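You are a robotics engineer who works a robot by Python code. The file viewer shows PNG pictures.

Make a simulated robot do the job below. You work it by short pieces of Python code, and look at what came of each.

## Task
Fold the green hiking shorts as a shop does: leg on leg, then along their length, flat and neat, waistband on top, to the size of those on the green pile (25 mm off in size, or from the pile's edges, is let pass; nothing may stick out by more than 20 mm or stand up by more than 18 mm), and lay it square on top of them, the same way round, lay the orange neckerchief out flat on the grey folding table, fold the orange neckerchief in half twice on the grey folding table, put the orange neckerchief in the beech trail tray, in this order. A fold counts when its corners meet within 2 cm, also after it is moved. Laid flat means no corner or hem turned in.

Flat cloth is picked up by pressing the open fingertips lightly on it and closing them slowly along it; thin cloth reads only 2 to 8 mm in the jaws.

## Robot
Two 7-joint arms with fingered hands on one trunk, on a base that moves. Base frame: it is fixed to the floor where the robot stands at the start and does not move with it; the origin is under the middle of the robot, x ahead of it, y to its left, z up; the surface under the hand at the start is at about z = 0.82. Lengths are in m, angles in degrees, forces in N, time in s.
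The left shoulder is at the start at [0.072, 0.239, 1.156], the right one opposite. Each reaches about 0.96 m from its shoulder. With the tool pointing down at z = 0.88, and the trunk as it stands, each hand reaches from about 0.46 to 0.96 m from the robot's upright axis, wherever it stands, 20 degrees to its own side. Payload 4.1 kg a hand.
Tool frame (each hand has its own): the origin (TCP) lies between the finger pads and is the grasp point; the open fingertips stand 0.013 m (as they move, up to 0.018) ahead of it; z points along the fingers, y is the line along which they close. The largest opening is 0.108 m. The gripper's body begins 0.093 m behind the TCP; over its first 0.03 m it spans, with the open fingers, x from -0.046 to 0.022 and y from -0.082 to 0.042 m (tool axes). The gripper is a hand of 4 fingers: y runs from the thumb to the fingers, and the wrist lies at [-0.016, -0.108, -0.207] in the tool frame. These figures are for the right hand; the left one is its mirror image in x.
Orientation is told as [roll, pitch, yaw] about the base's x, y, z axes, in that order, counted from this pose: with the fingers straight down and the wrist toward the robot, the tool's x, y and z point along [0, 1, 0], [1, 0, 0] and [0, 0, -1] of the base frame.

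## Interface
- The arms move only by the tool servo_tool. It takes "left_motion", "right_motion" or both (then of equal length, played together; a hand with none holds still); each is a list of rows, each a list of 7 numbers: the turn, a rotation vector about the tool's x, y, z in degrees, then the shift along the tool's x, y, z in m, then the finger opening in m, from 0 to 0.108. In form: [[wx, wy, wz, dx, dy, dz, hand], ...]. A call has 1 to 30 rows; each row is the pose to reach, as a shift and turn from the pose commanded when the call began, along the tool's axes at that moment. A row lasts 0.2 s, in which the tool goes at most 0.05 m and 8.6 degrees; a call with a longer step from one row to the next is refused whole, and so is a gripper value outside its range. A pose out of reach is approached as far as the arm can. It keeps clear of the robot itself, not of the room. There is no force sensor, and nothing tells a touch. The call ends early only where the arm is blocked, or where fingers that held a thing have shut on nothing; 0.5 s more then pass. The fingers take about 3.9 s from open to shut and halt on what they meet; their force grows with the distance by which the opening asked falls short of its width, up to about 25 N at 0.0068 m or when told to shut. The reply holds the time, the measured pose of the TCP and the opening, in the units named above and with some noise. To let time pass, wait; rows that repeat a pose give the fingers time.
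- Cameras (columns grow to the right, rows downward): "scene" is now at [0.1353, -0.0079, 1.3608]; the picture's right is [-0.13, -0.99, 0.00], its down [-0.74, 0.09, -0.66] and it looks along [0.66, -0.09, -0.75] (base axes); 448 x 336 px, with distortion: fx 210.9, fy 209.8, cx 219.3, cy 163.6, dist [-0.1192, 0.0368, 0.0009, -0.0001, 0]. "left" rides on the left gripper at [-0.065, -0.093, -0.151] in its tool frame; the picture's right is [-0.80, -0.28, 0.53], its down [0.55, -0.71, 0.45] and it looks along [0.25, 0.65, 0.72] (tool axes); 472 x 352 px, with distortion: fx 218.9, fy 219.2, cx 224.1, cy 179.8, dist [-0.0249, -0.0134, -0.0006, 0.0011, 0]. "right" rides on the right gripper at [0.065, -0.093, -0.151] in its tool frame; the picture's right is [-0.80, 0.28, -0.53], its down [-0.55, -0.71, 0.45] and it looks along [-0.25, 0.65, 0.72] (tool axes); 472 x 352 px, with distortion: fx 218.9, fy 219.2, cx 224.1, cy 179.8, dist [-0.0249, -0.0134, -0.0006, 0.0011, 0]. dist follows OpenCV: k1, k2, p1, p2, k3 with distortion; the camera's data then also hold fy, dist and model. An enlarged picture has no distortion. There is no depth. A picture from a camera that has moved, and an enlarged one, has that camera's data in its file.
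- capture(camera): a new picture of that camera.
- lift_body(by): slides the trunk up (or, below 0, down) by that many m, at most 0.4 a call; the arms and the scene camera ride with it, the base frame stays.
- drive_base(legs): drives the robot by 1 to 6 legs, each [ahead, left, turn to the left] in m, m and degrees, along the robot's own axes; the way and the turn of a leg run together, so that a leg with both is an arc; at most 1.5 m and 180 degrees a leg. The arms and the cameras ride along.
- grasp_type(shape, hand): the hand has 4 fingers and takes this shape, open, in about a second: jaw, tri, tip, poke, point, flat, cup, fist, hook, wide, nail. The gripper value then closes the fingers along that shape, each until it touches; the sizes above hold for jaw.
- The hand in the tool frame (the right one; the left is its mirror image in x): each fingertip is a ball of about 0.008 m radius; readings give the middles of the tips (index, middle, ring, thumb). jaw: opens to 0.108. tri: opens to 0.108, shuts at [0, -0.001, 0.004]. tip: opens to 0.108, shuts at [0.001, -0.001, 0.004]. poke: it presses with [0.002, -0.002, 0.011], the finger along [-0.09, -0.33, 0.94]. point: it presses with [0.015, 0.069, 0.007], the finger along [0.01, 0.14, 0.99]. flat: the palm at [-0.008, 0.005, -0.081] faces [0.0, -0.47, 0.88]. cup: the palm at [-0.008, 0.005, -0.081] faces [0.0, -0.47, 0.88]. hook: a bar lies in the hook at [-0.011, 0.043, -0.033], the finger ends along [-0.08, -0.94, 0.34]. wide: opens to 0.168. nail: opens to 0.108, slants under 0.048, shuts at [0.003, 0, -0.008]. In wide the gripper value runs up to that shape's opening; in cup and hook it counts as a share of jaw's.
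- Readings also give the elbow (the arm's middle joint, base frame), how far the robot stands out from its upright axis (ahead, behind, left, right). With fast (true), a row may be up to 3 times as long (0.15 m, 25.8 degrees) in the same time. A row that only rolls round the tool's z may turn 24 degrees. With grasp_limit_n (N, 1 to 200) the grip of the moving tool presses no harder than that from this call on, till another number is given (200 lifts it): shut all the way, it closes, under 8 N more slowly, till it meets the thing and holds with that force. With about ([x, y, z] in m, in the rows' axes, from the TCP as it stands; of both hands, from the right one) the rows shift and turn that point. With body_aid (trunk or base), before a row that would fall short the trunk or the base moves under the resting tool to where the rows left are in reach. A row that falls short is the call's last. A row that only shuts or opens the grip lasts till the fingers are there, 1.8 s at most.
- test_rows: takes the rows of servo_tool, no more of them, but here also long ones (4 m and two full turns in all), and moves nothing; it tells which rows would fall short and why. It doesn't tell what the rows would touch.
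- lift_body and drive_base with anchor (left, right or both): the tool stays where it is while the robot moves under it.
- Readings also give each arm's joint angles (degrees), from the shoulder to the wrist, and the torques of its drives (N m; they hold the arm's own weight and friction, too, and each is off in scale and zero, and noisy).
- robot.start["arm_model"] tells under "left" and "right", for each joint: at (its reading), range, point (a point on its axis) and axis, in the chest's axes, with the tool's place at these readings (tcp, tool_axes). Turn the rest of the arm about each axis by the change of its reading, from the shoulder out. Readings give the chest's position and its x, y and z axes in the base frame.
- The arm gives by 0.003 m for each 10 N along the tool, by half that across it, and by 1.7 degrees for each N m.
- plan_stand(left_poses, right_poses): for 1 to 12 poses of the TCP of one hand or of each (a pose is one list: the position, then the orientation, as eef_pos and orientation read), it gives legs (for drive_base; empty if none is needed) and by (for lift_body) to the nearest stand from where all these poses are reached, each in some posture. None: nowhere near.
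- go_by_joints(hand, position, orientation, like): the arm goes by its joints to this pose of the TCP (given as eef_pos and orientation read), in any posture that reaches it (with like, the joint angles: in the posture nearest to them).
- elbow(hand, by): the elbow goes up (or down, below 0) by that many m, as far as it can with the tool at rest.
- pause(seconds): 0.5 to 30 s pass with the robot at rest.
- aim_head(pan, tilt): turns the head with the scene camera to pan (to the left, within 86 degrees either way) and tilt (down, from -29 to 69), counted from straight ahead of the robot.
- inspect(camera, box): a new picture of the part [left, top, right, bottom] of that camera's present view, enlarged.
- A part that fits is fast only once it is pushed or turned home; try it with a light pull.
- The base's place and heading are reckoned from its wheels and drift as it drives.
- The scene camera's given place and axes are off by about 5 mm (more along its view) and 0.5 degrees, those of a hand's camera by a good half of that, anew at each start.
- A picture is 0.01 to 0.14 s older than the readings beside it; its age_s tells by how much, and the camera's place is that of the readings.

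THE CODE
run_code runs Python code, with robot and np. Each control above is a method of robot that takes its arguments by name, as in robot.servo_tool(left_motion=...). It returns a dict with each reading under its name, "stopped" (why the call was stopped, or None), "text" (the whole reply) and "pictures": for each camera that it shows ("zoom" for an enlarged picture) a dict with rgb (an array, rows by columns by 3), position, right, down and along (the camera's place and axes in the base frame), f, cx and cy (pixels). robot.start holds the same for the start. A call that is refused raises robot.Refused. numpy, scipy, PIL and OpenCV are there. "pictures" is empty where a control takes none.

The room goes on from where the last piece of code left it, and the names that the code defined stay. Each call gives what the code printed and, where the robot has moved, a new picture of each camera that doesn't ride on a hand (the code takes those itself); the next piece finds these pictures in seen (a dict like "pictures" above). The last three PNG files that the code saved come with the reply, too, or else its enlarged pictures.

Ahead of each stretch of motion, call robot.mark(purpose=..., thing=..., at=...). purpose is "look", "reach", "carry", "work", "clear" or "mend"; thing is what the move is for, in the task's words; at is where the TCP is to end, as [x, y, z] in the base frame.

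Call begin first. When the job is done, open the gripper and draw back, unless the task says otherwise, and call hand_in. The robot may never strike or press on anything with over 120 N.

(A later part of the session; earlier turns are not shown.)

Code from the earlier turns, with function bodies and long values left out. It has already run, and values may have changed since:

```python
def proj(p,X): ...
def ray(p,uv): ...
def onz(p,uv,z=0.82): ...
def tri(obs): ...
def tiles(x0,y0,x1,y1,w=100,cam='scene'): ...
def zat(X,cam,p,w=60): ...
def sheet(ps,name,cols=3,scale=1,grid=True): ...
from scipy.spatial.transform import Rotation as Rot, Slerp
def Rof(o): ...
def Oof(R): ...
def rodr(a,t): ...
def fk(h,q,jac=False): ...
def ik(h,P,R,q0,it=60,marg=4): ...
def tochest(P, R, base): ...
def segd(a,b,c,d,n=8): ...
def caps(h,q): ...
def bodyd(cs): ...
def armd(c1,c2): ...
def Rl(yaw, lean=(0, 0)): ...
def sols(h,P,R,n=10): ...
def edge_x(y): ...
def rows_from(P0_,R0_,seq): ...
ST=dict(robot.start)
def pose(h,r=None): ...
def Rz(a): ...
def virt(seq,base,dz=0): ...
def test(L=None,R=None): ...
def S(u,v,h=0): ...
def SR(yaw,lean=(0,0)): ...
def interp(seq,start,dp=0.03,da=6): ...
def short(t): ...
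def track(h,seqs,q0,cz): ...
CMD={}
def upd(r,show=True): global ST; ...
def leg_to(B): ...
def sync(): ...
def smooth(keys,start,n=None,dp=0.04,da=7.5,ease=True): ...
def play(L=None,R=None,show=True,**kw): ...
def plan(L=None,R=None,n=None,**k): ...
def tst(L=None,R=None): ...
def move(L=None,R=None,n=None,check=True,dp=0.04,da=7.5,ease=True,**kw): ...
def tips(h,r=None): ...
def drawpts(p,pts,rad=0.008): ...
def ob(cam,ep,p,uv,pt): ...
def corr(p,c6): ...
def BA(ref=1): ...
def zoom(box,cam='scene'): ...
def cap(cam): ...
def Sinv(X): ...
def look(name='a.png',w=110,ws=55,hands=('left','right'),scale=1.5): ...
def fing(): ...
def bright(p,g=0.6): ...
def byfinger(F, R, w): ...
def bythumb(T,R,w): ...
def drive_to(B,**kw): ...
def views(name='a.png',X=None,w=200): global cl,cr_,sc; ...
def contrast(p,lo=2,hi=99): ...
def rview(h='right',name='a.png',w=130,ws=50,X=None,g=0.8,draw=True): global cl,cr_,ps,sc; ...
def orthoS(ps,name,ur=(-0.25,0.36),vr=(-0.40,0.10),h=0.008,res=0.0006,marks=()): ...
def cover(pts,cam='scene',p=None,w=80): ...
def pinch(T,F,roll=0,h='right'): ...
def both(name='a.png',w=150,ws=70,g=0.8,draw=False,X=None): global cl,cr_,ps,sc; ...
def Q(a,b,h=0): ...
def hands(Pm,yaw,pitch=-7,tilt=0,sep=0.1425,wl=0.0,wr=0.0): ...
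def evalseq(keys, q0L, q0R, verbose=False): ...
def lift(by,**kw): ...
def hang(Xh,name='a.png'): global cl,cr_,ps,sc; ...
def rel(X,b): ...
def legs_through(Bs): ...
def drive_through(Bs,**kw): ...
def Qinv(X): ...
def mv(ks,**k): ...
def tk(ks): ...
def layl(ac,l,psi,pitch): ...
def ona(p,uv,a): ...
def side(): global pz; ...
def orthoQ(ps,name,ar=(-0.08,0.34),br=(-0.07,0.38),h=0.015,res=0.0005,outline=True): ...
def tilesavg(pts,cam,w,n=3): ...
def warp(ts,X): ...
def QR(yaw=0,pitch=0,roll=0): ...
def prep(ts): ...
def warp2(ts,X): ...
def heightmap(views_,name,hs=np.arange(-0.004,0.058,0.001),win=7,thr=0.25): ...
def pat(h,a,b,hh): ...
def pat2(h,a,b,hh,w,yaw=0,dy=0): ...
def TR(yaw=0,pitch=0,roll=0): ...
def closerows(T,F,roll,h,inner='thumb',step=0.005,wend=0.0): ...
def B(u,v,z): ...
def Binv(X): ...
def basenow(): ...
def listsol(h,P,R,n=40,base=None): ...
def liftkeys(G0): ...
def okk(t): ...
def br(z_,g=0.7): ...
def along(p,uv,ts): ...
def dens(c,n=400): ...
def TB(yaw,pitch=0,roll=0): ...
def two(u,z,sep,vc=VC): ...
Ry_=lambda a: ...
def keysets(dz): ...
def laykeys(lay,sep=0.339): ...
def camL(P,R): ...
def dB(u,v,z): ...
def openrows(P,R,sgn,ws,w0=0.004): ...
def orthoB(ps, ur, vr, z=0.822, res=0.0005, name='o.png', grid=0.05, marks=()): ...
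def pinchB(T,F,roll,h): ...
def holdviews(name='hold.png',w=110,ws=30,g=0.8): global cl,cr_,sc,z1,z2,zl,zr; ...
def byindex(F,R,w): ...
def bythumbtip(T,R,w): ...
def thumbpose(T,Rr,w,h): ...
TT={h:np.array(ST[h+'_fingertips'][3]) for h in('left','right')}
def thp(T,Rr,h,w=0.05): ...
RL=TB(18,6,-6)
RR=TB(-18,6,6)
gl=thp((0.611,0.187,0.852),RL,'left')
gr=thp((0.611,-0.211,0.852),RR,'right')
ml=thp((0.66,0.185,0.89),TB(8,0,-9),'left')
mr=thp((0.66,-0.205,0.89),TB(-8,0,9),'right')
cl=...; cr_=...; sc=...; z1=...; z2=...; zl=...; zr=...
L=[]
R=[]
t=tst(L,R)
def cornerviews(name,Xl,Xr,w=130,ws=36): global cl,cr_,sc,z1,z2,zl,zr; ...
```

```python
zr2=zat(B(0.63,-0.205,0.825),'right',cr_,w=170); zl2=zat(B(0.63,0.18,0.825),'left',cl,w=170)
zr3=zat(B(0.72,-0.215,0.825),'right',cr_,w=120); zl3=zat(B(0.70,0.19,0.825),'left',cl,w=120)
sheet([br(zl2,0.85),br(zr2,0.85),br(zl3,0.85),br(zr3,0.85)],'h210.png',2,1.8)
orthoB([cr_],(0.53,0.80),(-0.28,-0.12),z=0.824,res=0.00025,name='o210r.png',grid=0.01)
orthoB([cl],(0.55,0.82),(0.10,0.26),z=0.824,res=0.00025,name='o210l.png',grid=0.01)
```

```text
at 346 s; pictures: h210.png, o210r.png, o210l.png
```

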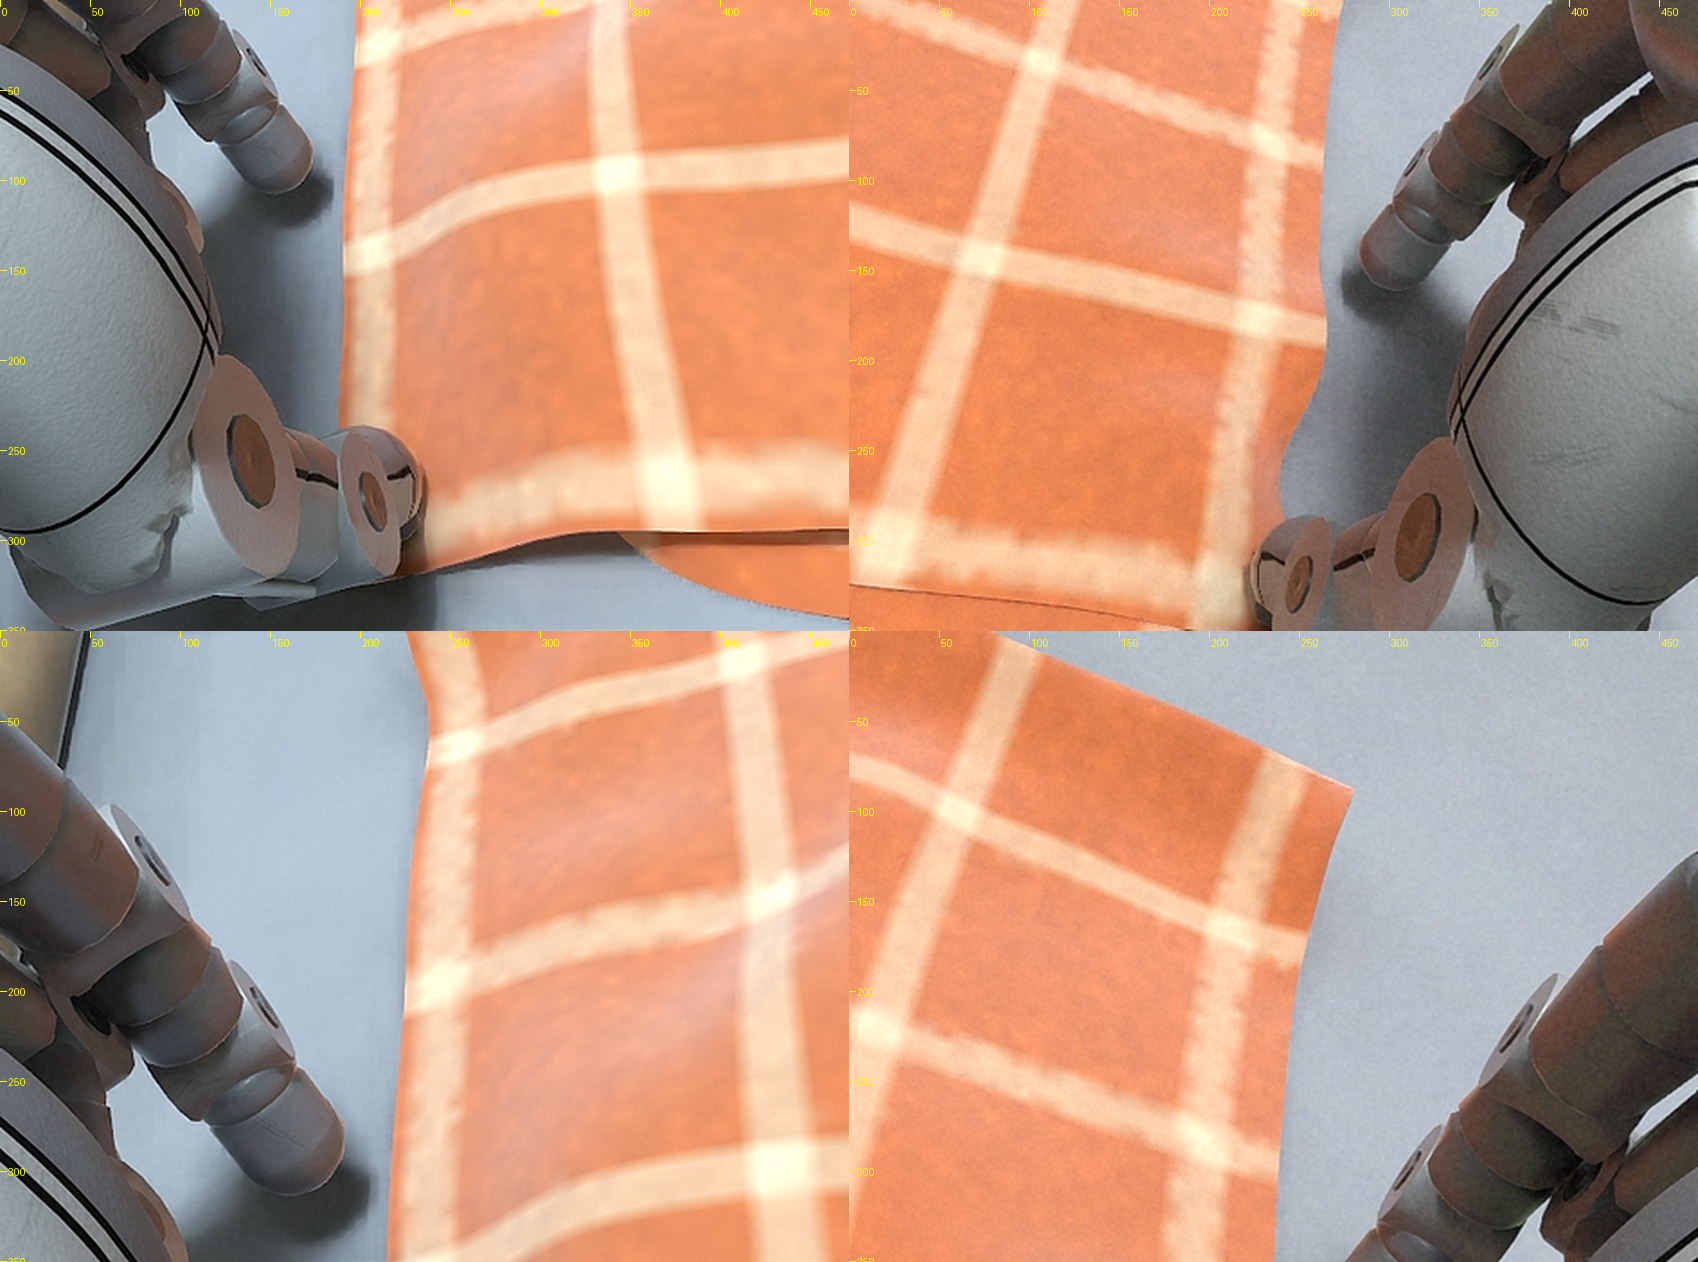

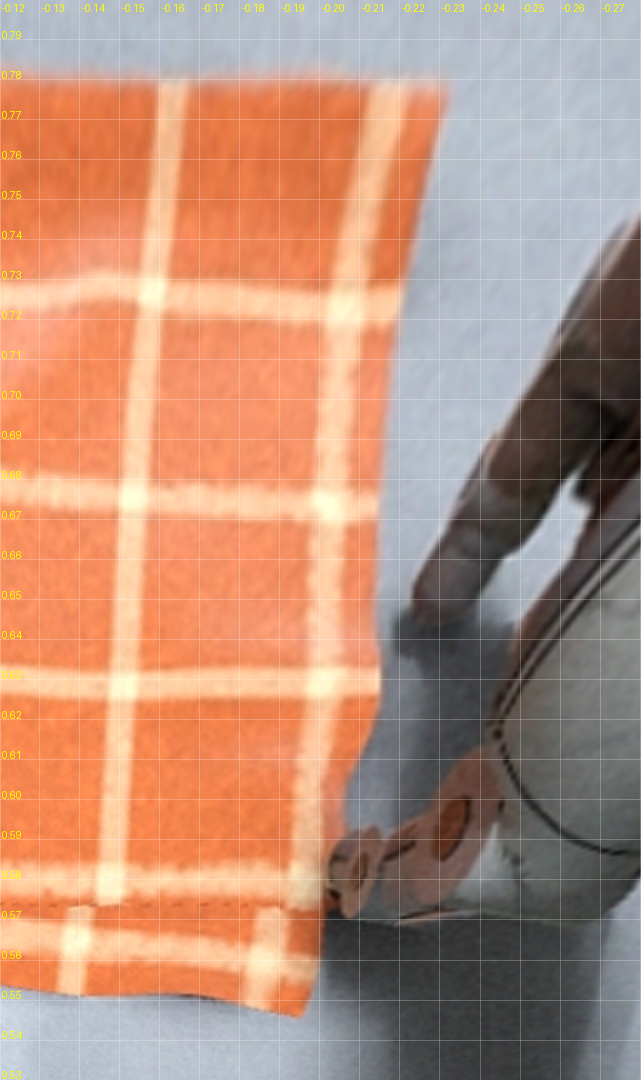

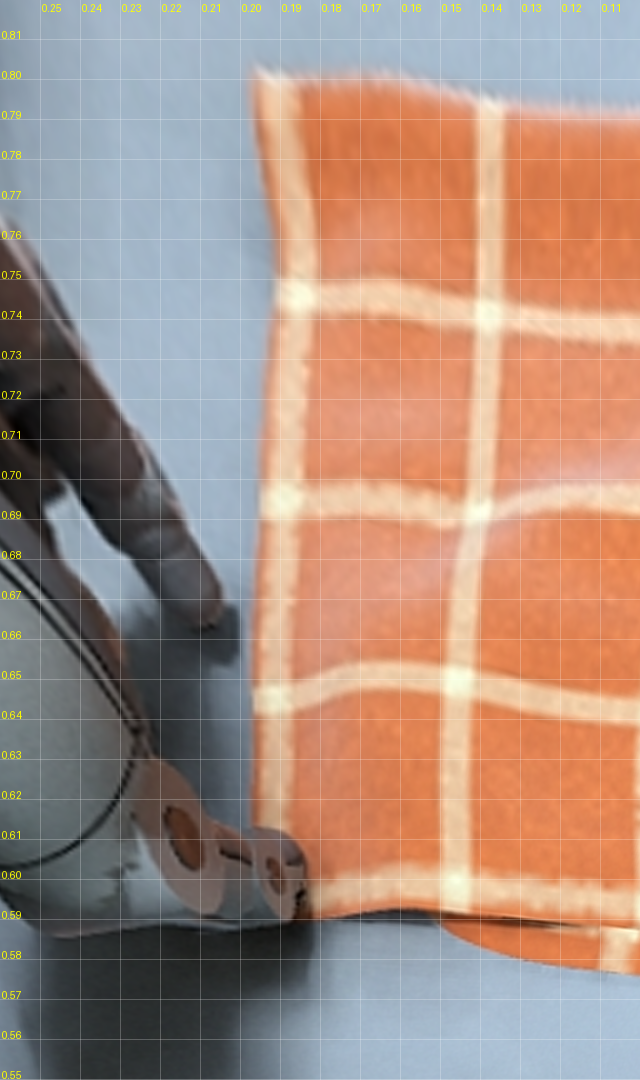

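```python
def tipmodel(w,h):
    sx=1 if h=='right' else -1
    return np.array([sx*(0.001-0.083*w),-(w+0.0145)/2,0.003]),np.array([0,(w+0.0145)/2,0.004])
def pose2(T,F,roll,h,w=None):
    "T,F in B coords; roll>0 leans the wrist to the hand's own side (for thumb near)"
    T=B(*T);F=B(*F); d=F-T; Ls=np.linalg.norm(d); ww=max(Ls-0.0145,0) if w is None else w
    t,f=tipmodel(max(Ls-0.0145,0),h)
    y=d/Ls; z=np.array([0,0,-1.]); z=z-y*(z@y); z/=np.linalg.norm(z); x=np.cross(y,z)
    Rw=np.array([x,y,z]).T@Rot.from_rotvec([0,np.radians(roll)*(1 if h=='right' else -1),0]).as_matrix()
    yt=(f-t)/np.linalg.norm(f-t); zt=np.array([0,0,1.]); zt=zt-yt*(zt@yt); zt/=np.linalg.norm(zt); xt=np.cross(yt,zt)
    Rr=Rw@np.array([xt,yt,zt])
    return ((T+F)/2-Rr@((t+f)/2),Rr,float(ww))
cur={h:[Binv(CMD[h][0]+CMD[h][1]@x) for x in tipmodel(0.05,h)] for h in CMD}; print(cur)
for h in CMD:
    for rl in (6,-6):
        p=pose2(cur[h][0],cur[h][1],rl,h); print(h,rl,np.round(p[0]-CMD[h][0],4),Rot.from_matrix(p[1].T@CMD[h][1]).as_rotvec(degrees=True).round(1),p[2])
```

```text
{'left': [array([0.6002, 0.1913, 0.8286]), array([0.6623, 0.208 , 0.8347])], 'right': [array([ 0.5822, -0.2092,  0.8288]), array([ 0.6443, -0.226 ,  0.8349])]}
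left 6 [-0.  0.  0.] [-0.   0.3  0. ] 0.05008461504104507
left -6 [ 0.0001 -0.0007 -0.0003] [  0.6 -11.7  -0.2] 0.05008461504104507
right 6 [-0. -0.  0.] [-0.  -0.3 -0. ] 0.05008461504104518
right -6 [ 0.0003  0.0006 -0.0003] [ 0.6 11.7  0.2] 0.05008461504104518
at 346 s; pictures: none, as the robot has not moved
```

```python
TLs=np.array([0.6002,0.1913,0.8286]); TRs=np.array([0.5822,-0.2092,0.8288])
FL=np.array([0.661,0.190,0.8292]); FR=np.array([0.650,-0.201,0.8299])
L=[];R=[]
for s,dz in ((0.2,0.008),(0.45,0.0095),(0.72,0.0095),(0.95,0.008),(1,0.003),(1,0),(1,0)):
    for S,T0,F0,F1,h in ((L,TLs,cur['left'][1],FL,'left'),(R,TRs,cur['right'][1],FR,'right')):
        F=F0+(F1-F0)*s; F[2]=F1[2]+dz
        S.append(pose2(T0,F,6,h))
def lagw(rows,w0):
    ws=[w0]+[r[2] for r in rows]
    return [(r[0],r[1],ws[i]) for i,r in enumerate(rows)]+[rows[-1]]
TLm=np.array([0.628,0.1915,0.8286]); TRm=np.array([0.615,-0.2122,0.8288])
L2=[pose2(TLs+(TLm-TLs)*s,FL,6,'left') for s in np.arange(1,9)/8]
R2=[pose2(TRs+(TRm-TRs)*s,FR,6,'right') for s in np.arange(1,9)/8]
L+=lagw(L2,L[-1][2]); R+=lagw(R2,R[-1][2])
print([round(x[2],4) for x in L]); print([round(x[2],4) for x in R])
t=tst(L,R); print(t)
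if okk(t):
    robot.mark(purpose='mend',thing='orange neckerchief',at=[float(x) for x in R[-1][0]])
    r=play(L,R)
    for h in ('left','right'): print(h,[Binv(x).round(4) for x in tips(h)[[3,0]]])
    cornerviews('h211.png',B(0.635,0.185,0.835),B(0.625,-0.2,0.835),w=150,ws=40)
```

```text
[0.0493, 0.0484, 0.0476, 0.047, 0.0464, 0.0463, 0.0463, 0.0463, 0.0428, 0.0394, 0.0359, 0.0324, 0.029, 0.0255, 0.022, 0.0185]
[0.0504, 0.0512, 0.0525, 0.054, 0.0539, 0.0538, 0.0538, 0.0538, 0.0498, 0.0458, 0.0418, 0.0378, 0.0339, 0.03, 0.0261, 0.0223]
every row is in reach
t 350.2 stopped None base [0.0597, 0.3012, -11.3] chest [0.0618, 0.3025, 1.1581]
  left [0.7306, 0.362, 0.8319] [-5.9, -2.8, -13.0] w 0.0139 q [36.4, 47.0, -46.8, 116.2, 27.0, -75.0, 64.3]
  right [0.638, -0.0259, 0.8328] [5.9, -3.0, 5.0] w 0.0185 q [60.5, 67.4, -83.8, 117.7, 32.8, -43.4, 75.0]
  err left [ 0.0017 -0.0001 -0.0005] [ 0.1 -0.2 -0.2]
  err right [-0.0013 -0.0006 -0.0001] [-0.2  0.1  0. ]
["left joints allow a turn about the tool's z of: [230.0, -100.0]", "right joints allow a turn about the tool's z of: [120.0, -30.0]"]
left [array([0.6371, 0.19  , 0.8309]), array([0.6539, 0.1883, 0.8303])]
right [array([ 0.6213, -0.2094,  0.832 ]), array([ 0.639 , -0.2025,  0.8317])]
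at 351 s; pictures: scene, h211.png
```

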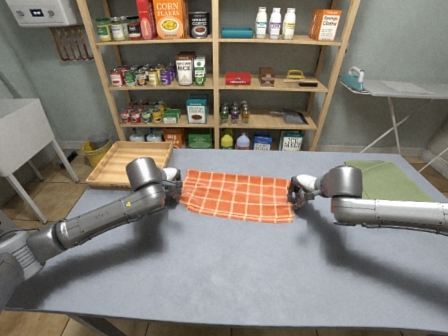

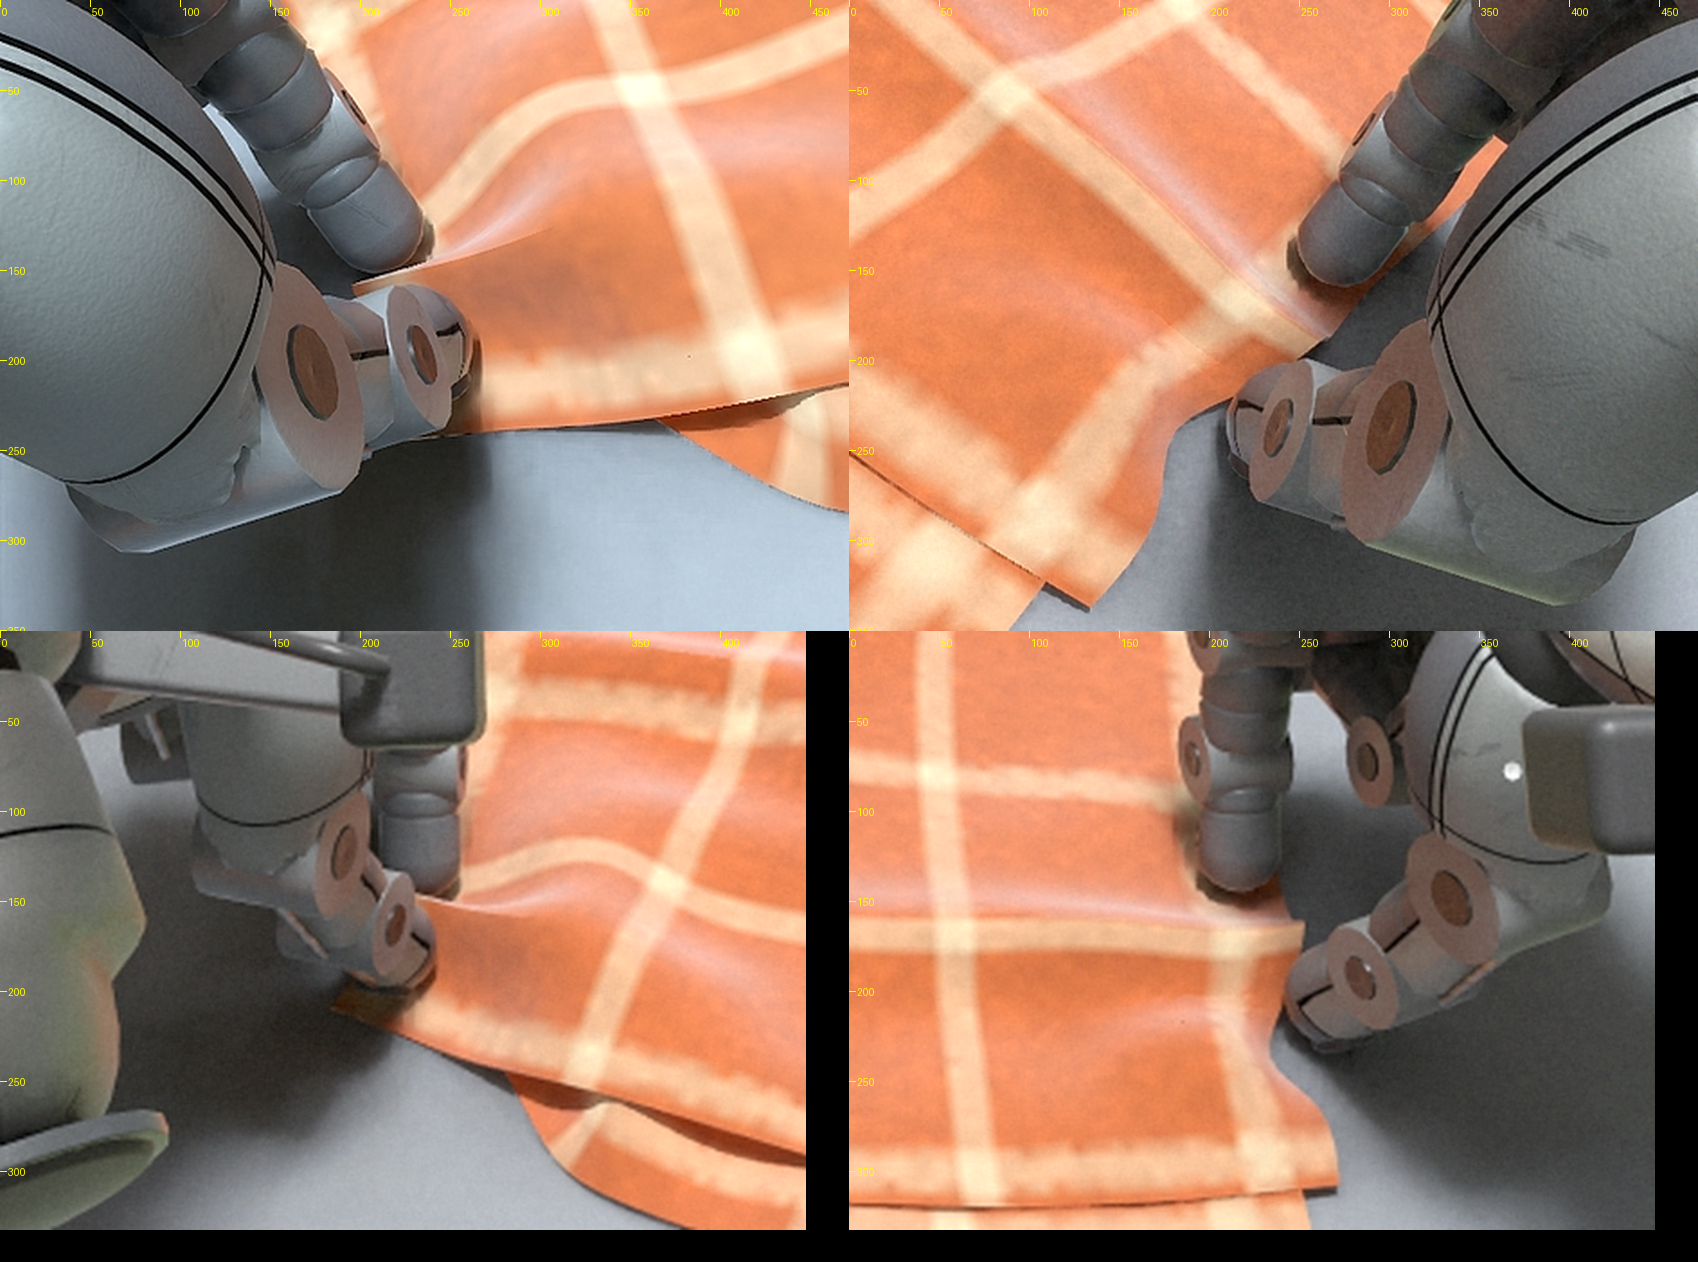

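```python
L=[]
for Tu,w in ((0.632,0.0145),(0.636,0.010),(0.640,0.005),(0.641,0.0),(0.641,0.0),(0.641,0.0)):
    L.append(pose2(np.array([Tu,0.191,0.829]),FL,6,'left',w=w))
P,Rr,_=L[-1]
for dz,du in ((0.004,0),(0.012,0.001),(0.024,0.003),(0.036,0.006)):
    L.append((P+dB(du,-0.001*du/0.003,dz),Rr,0.0))
P2,R2_,w2=CMD['right']
R=[(P2+dB(0,0,0.003),R2_,w2),(P2+dB(0,0,0.012),R2_,w2+0.005)]
R+=smooth([(P2+dB(-0.02,0.01,0.045),TB(12,5,4),0.045),(B(0.575,-0.15,0.90),TB(5,18,0),0.07)],R[-1],n=8)
t=tst(L,R); print(t)
if okk(t):
    robot.mark(purpose='mend',thing='orange neckerchief',at=[float(x) for x in L[-1][0]])
    r=play(L,R,grasp_limit_n=15)
    sc=cap('scene'); cl=cap('left'); cr_=cap('right')
    zl=zat(pose('left')[0],'left',cl,w=130); z1=zat(pose('left')[0],'scene',sc,w=45)
    sheet([br(zl,0.85),br(cr_,0.85),br(z1,0.85),br(cl,0.85)],'h212.png',2,1.8)
```

```text
every row is in reach
t 353.2 stopped None base [0.0597, 0.3012, -11.3] chest [0.062, 0.3027, 1.1588]
  left [0.7425, 0.3581, 0.8675] [-5.7, -3.7, -15.5] w 0.0069 q [39.8, 48.2, -45.2, 116.7, 31.3, -75.6, 61.5]
  right [0.5936, 0.0412, 0.8995] [0.0, -17.6, -6.5] w 0.0706 q [58.0, 60.8, -82.7, 136.3, 7.2, -79.3, 96.5]
  err left [ 0.0016  0.0001 -0.001 ] [ 0.2 -0.2 -0.1]
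  err right [-0.0006 -0.0002 -0.0005] [ 0.   0.4 -0.2]
["left joints allow a turn about the tool's z of: [220.0, -110.0]", "right joints allow a turn about the tool's z of: [40.0, -90.0]"]
at 354 s; pictures: scene, h212.png
```

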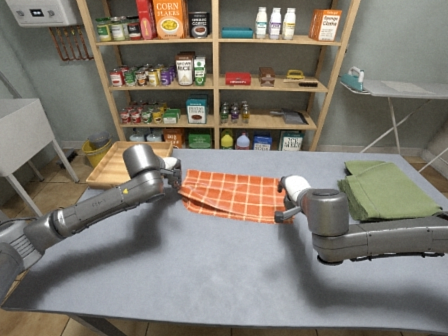

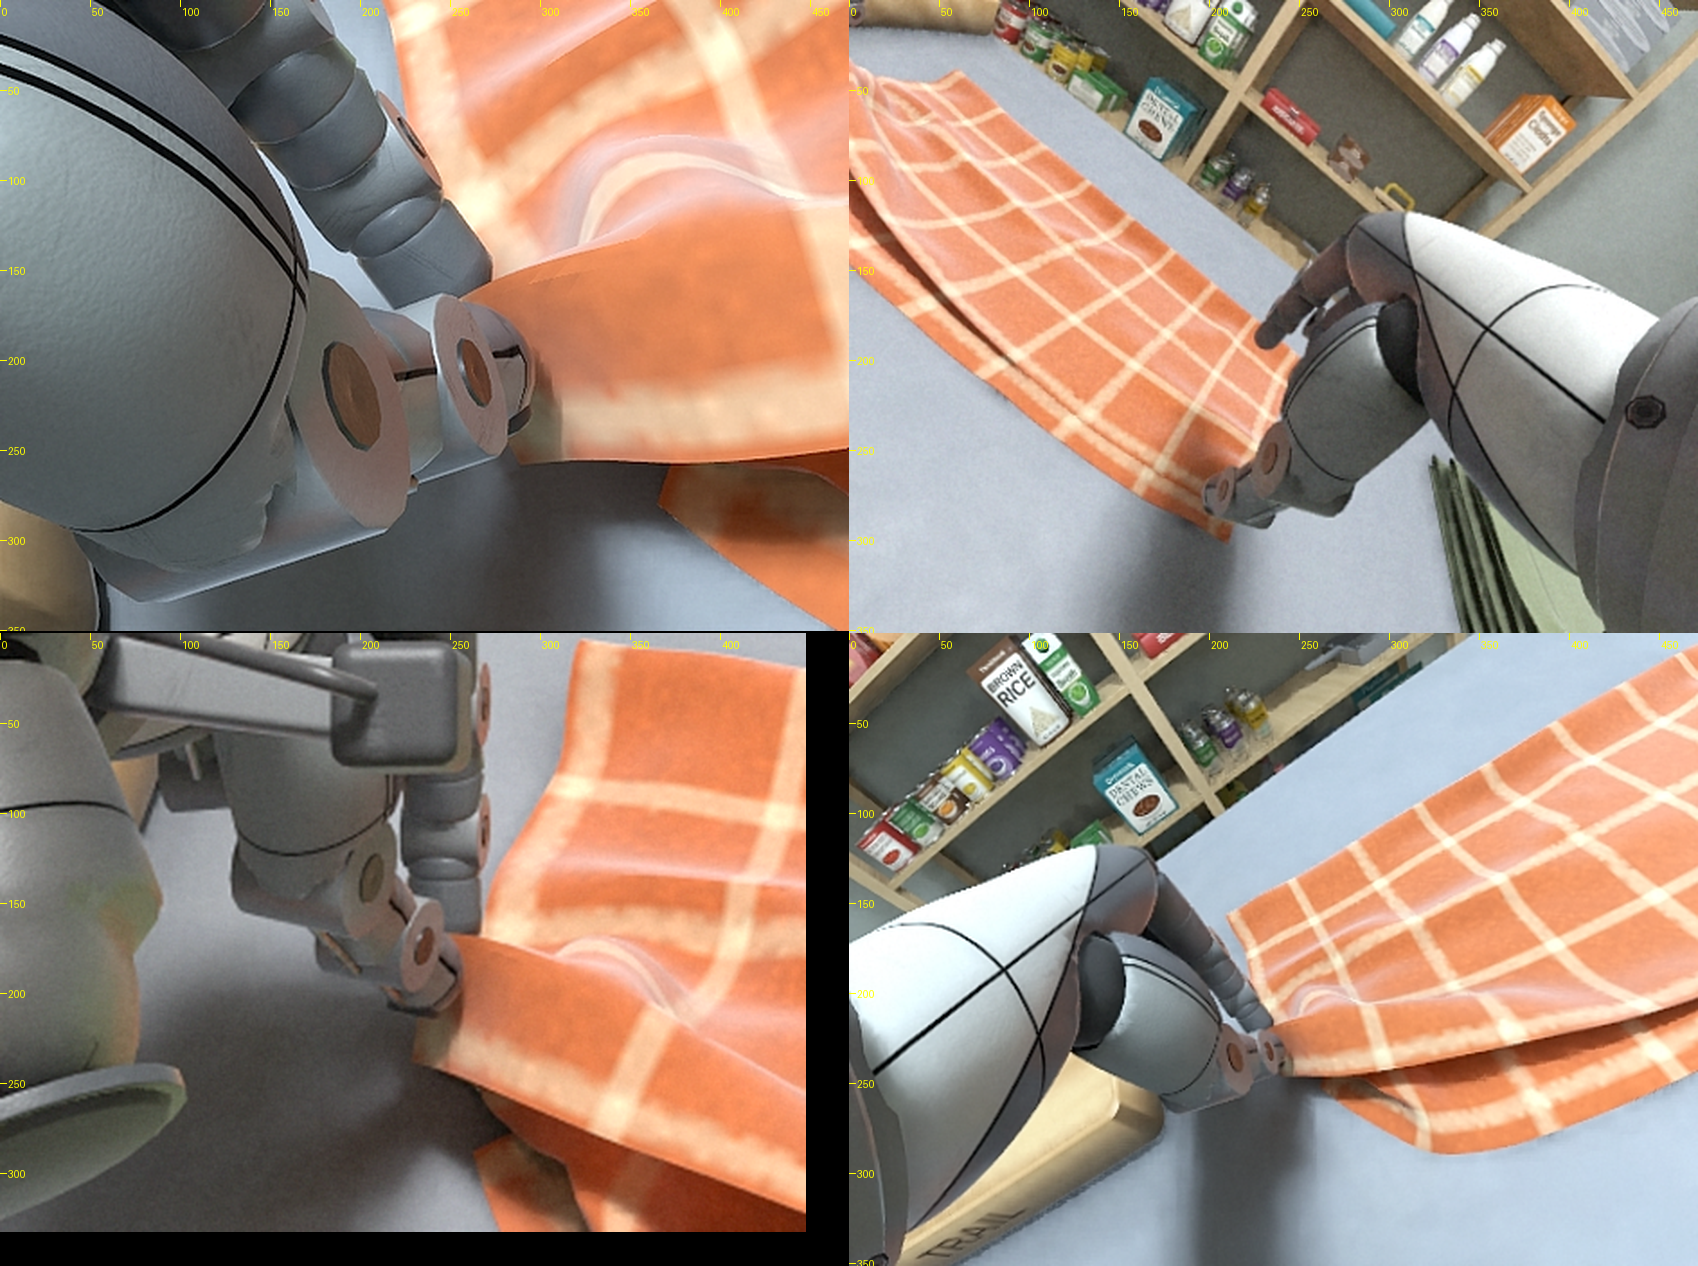

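```python
zA=zat(B(0.625,0.16,0.835),'scene',sc,w=40); zB=zoom([230,215,380,327],'left'); zC=zoom([0,20,120,140],'right'); zD=zat(B(0.62,0.05,0.83),'scene',sc,w=90)
sheet([br(zA,0.65),br(zB,0.7),br(zC,0.7),br(zD,0.8)],'h213.png',2,1.8)
```

```text
at 354 s; pictures: h213.png
```

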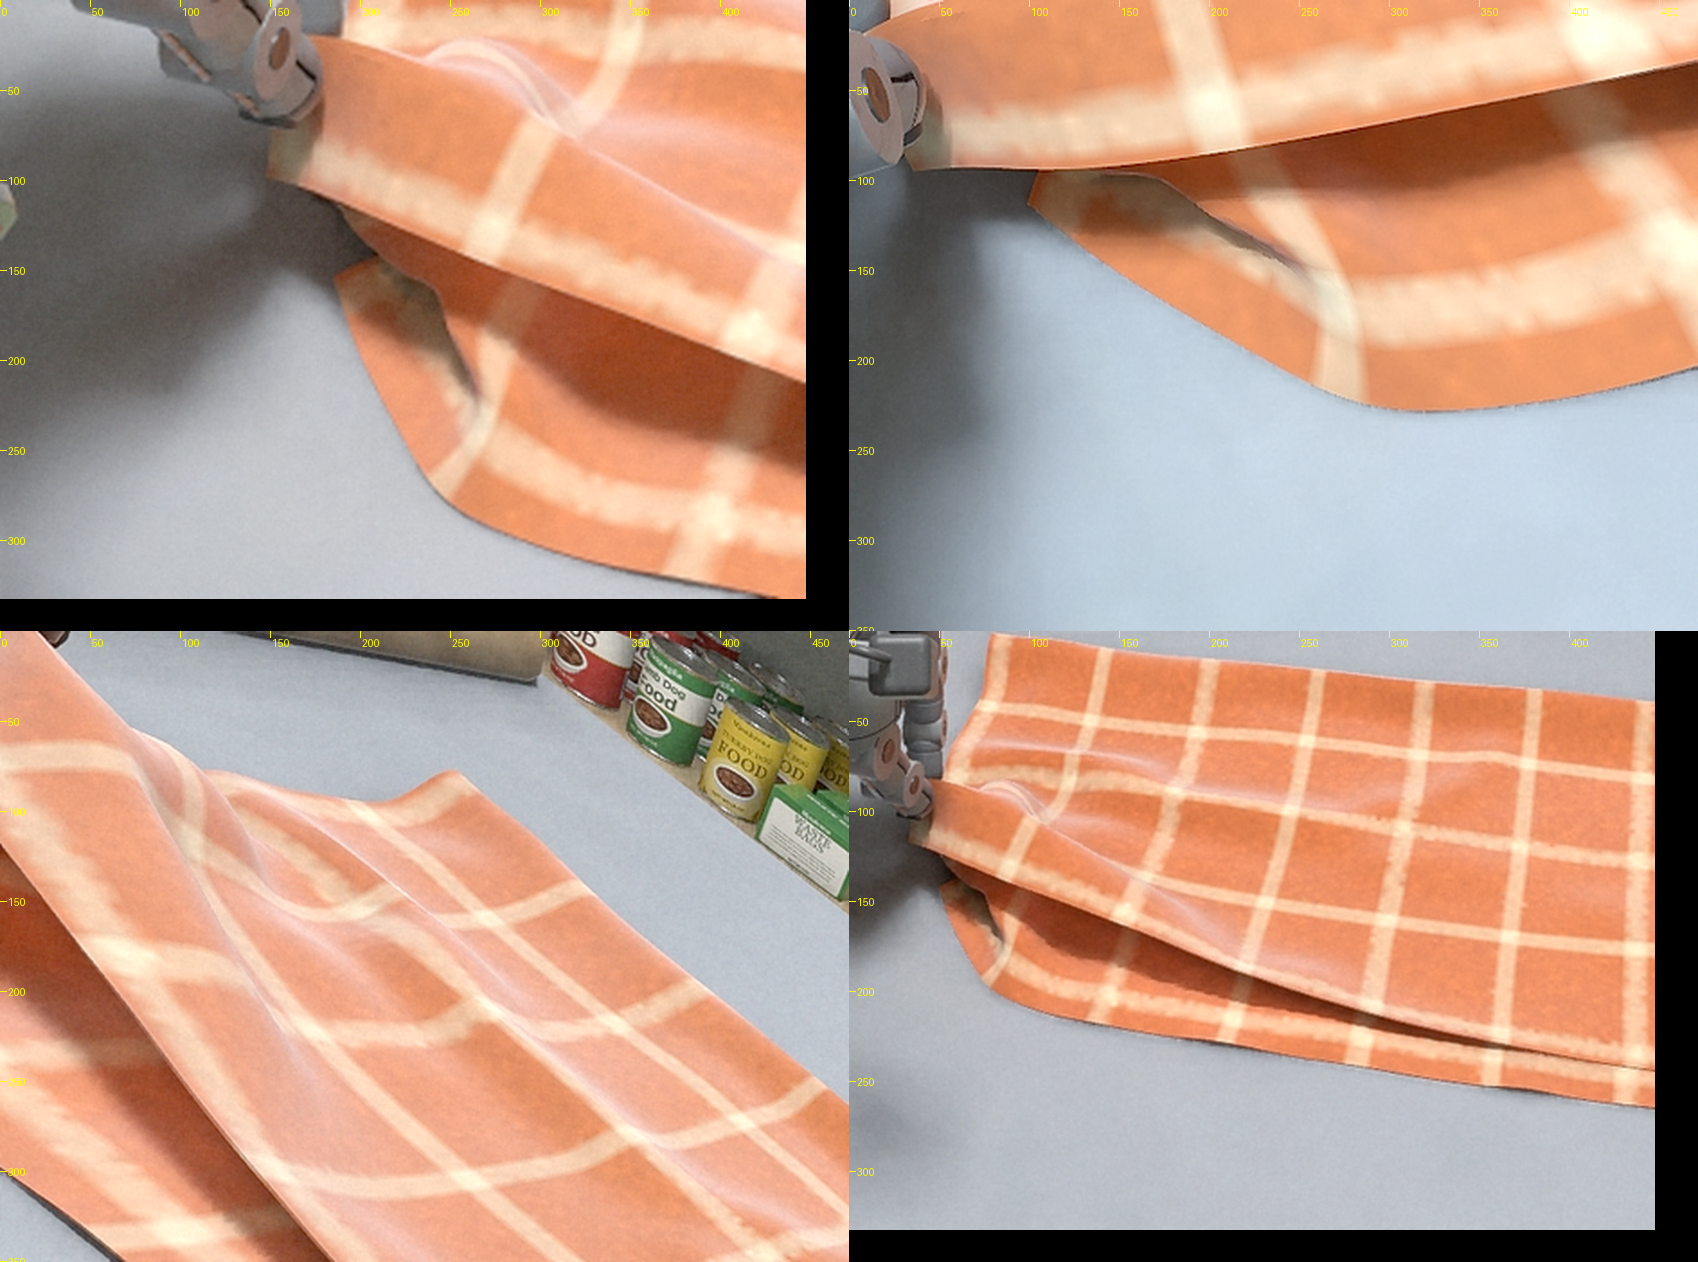

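```python
P,Rr,_=CMD['left']; print(Binv(P))
L=smooth([(B(0.672,0.178,0.90),Rr,0.0),(B(0.695,0.168,0.935),Rr,0.0)],CMD['left'],n=5)
t=tst(L,None); print(t)
if okk(t):
    robot.mark(purpose='mend',thing='orange neckerchief',at=[float(x) for x in L[-1][0]])
    r=play(L,None)
    sc=cap('scene'); cl=cap('left'); cr_=cap('right')
    zA=zat(B(0.66,0.15,0.87),'scene',sc,w=60); zD=zat(B(0.64,0.03,0.85),'scene',sc,w=130)
    sheet([br(zA,0.65),br(cr_,0.75),br(zD,0.8),br(cl,0.8)],'h214.png',2,1.8)
```

```text
[0.6568 0.1891 0.8685]
every row is in reach
t 355.0 stopped None base [0.0597, 0.3012, -11.3] chest [0.0622, 0.3025, 1.1587]
  left [0.7756, 0.3295, 0.9341] [-5.7, -3.6, -15.5] w 0.0059 q [49.9, 46.1, -44.1, 112.1, 38.4, -80.2, 60.2]
  right [0.5936, 0.0408, 0.8994] [0.0, -17.6, -6.4] w 0.0742 q [58.0, 60.9, -82.7, 136.4, 7.3, -79.2, 96.4]
  err left [ 0.0015 -0.0003 -0.0009] [ 0.2 -0.1 -0.1]
["left joints allow a turn about the tool's z of: [220.0, -110.0]"]
at 355 s; pictures: scene, h214.png
```

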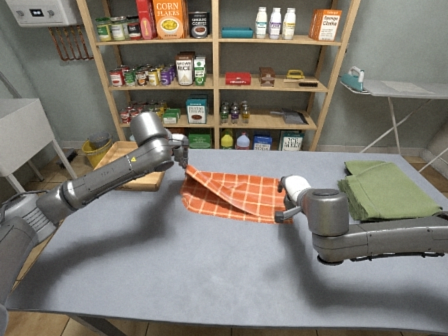

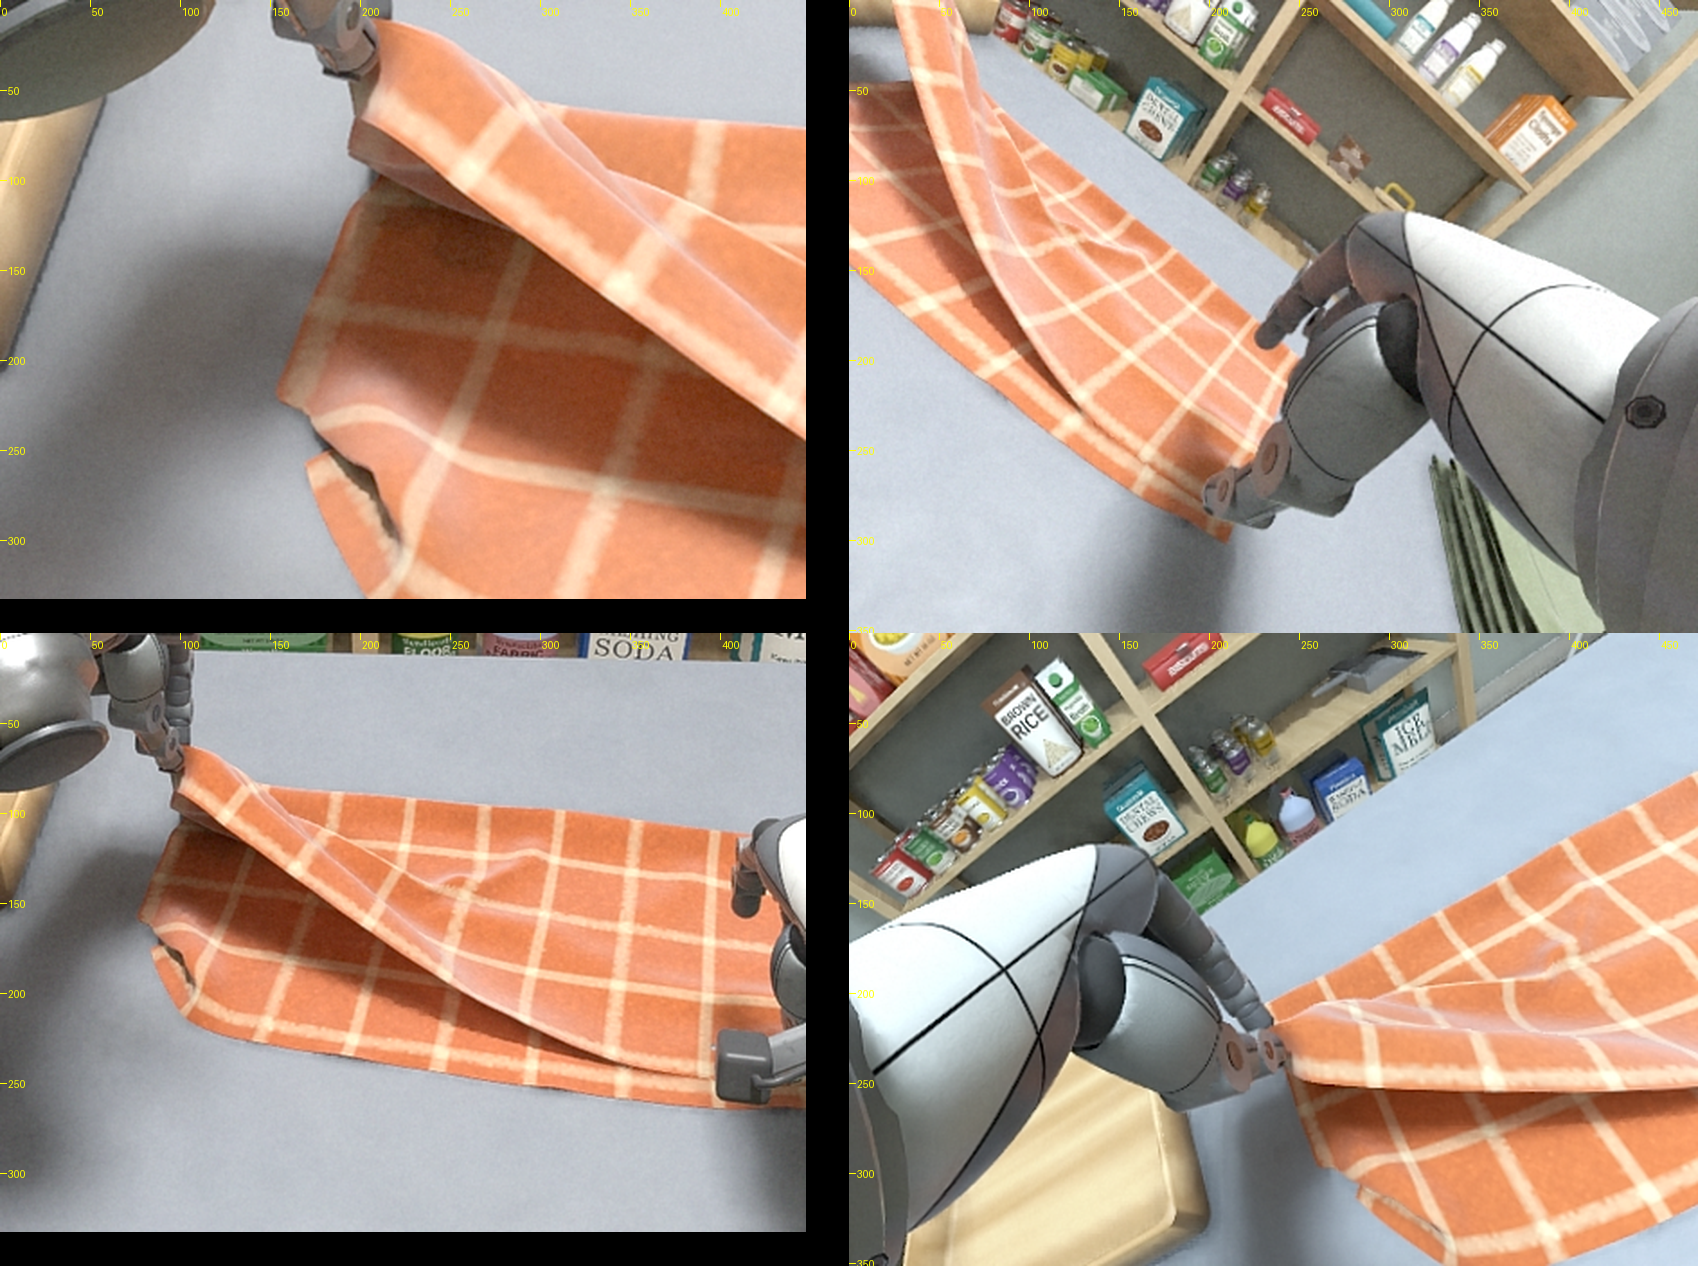

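```python
zC=zoom([0,10,240,310],'right'); zE=zoom([230,190,472,352],'left')
sheet([br(zD,0.8),br(zC,0.8),br(zE,0.8)],'h215.png',2,1.8)
print(zC['rgb'].shape)
for uv in ((128,103),(163,131),(203,161),(245,190),(291,218),(345,238)):
    d=ray(zD,np.array(uv)); p=np.array(zD['position'])
    print(uv,[ (z,proj(zC,p+d*(z-p[2])/d[2]).round(0).tolist()) for z in (0.90,0.87,0.85,0.83)])
```

```text
(351, 472, 3)
(128, 103) [(0.9, [129.0, 13.0]), (0.87, [148.0, 41.0]), (0.85, [157.0, 56.0]), (0.83, [164.0, 67.0])]
(163, 131) [(0.9, [131.0, 39.0]), (0.87, [151.0, 68.0]), (0.85, [161.0, 82.0]), (0.83, [169.0, 93.0])]
(203, 161) [(0.9, [136.0, 74.0]), (0.87, [158.0, 102.0]), (0.85, [169.0, 115.0]), (0.83, [177.0, 126.0])]
(245, 190) [(0.9, [147.0, 118.0]), (0.87, [170.0, 142.0]), (0.85, [181.0, 153.0]), (0.83, [189.0, 162.0])]
(291, 218) [(0.9, [167.0, 173.0]), (0.87, [189.0, 191.0]), (0.85, [200.0, 199.0]), (0.83, [207.0, 205.0])]
(345, 238) [(0.9, [215.0, 236.0]), (0.87, [230.0, 244.0]), (0.85, [237.0, 247.0]), (0.83, [242.0, 250.0])]
at 355 s; pictures: h215.png
```

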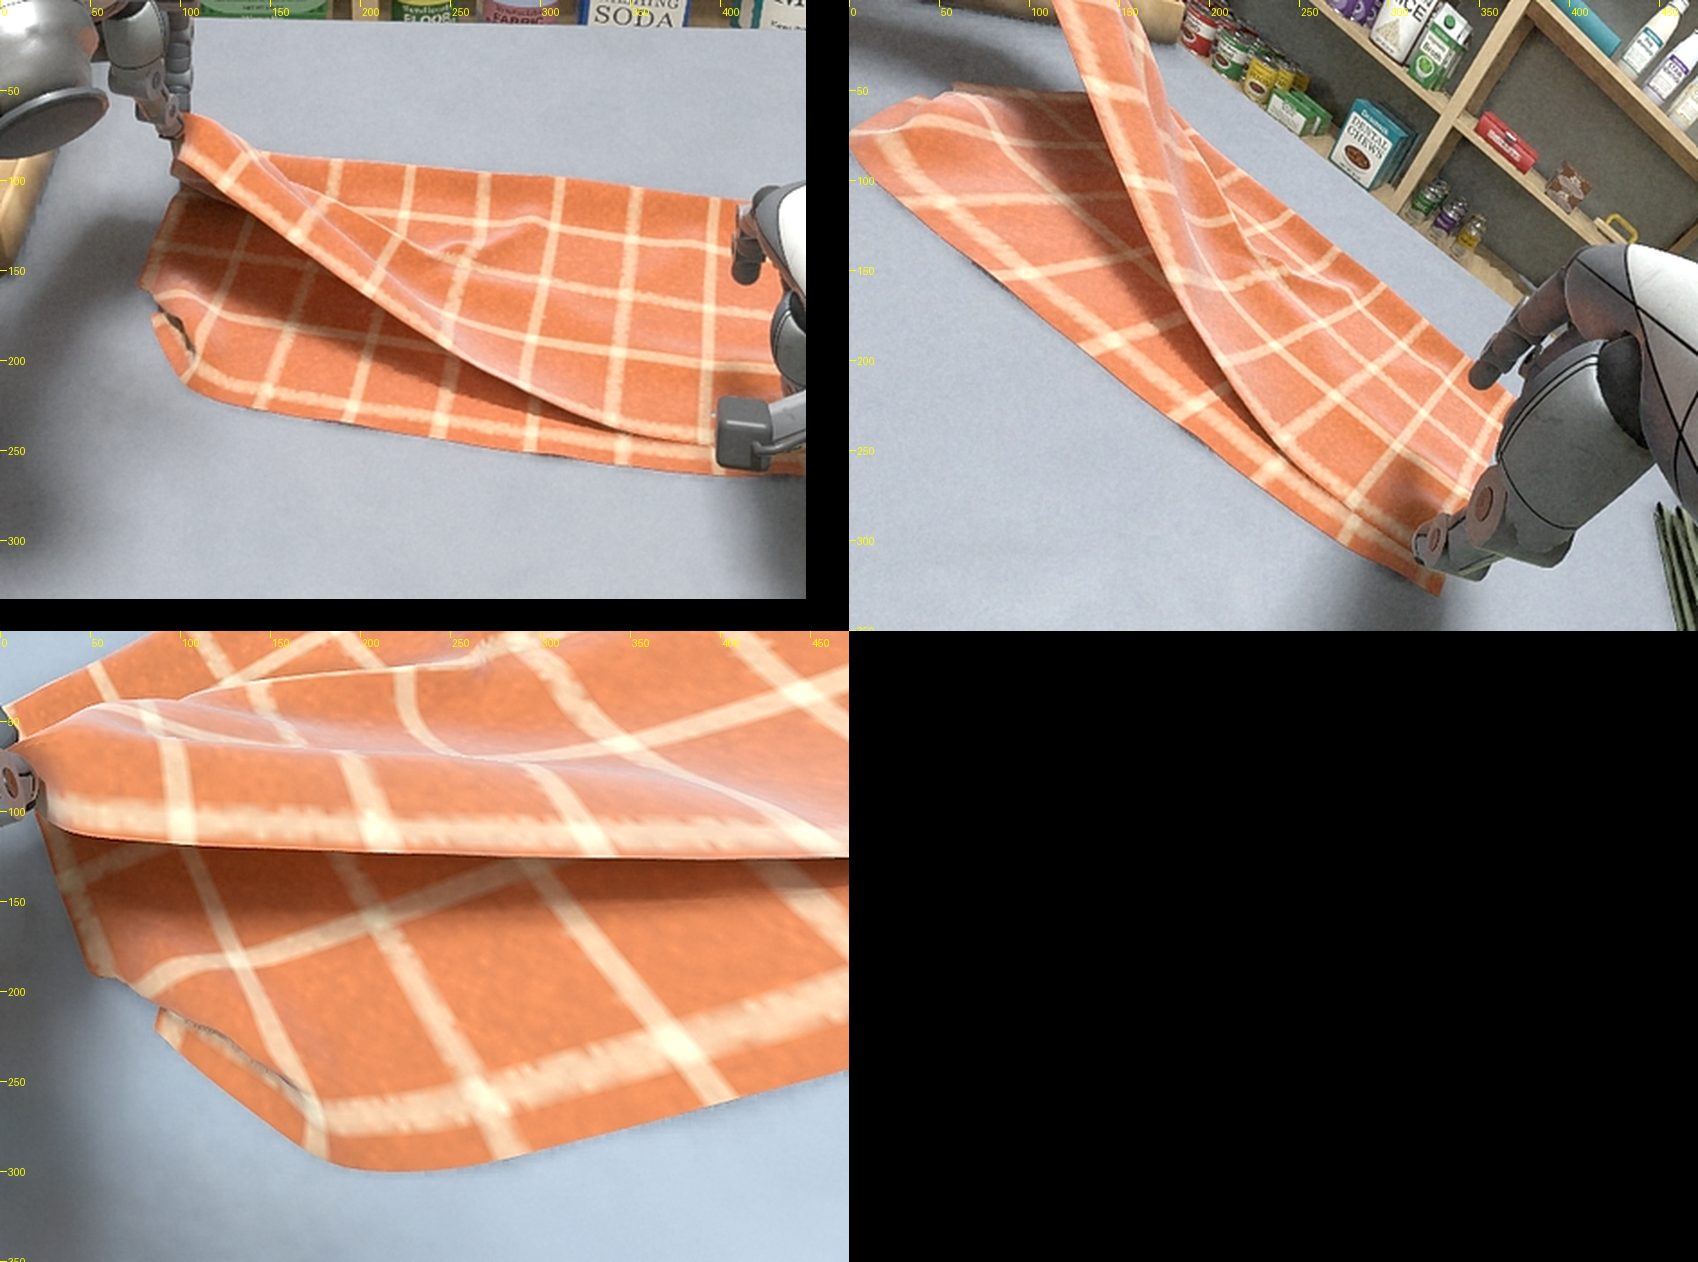

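```python
for a,b in (((163,133),(131,48)),((205,163),(154,100)),((245,191),(177,152)),((291,218),(205,203)),((345,239),(238,251)),((392,245),(272,288))):
    X,e=tri([(zD,np.array(a)),(zC,np.array(b))]); print(Binv(X).round(4),e)
X,e=tri([(zD,np.array((84,176))),(zE,np.array((86,220)))]); print('low L corner',Binv(X).round(4),e)
X,e=tri([(zD,np.array((103,213))),(zE,np.array((178,292)))]); print('low hem stripe2',Binv(X).round(4),e)
X,e=tri([(zD,np.array((78,159))),(zE,np.array((52,190)))]); print('low edge',Binv(X).round(4),e)
print('low R corner',Binv(onz(zC,np.array((328,331)),0.8215)).round(4))
print([Binv(x).round(4) for x in tips('right')], ST['right_fingertips'])
```

```text
[0.6405 0.0932 0.892 ] [array([-0.5,  1.2]), array([ 1.5, -0.5])]
[0.6199 0.0496 0.8749] [array([-0.1,  0.4]), array([ 0.4, -0.2])]
[0.6048 0.0092 0.8541] [array([-0.1,  0.3]), array([ 0.3, -0.2])]
[ 0.5886 -0.0367  0.8371] [array([ 0. , -0.1]), array([-0.1,  0.1])]
[ 0.564  -0.0867  0.8397] [array([0.1, 0.7]), array([ 0.4, -0.6])]
[ 0.5119 -0.1156  0.9008] [array([2. , 1.9]), array([-0.8, -3.9])]
low L corner [0.6433 0.1808 0.8217] [array([0.2, 0. ]), array([-0.3,  0.2])]
low hem stripe2 [0.5958 0.1519 0.8209] [array([-0.2,  0. ]), array([ 0.3, -0.3])]
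low edge [0.6681 0.1933 0.821 ] [array([-0.2, -0. ]), array([ 0.2, -0.1])]
low R corner [ 0.5562 -0.1971  0.8215]
[array([ 0.6159, -0.1468,  0.9083]), array([ 0.5566, -0.1616,  0.9467]), array([ 0.5505, -0.179 ,  0.9544]), array([ 0.5352, -0.1591,  0.8842])] [[0.0004, 0.0423, 0.0041], [-0.0093, -0.0037, -0.0508], [-0.0261, -0.0085, -0.0604], [-0.005, -0.0427, 0.0024]]
at 355 s; pictures: none, as the robot has not moved
```

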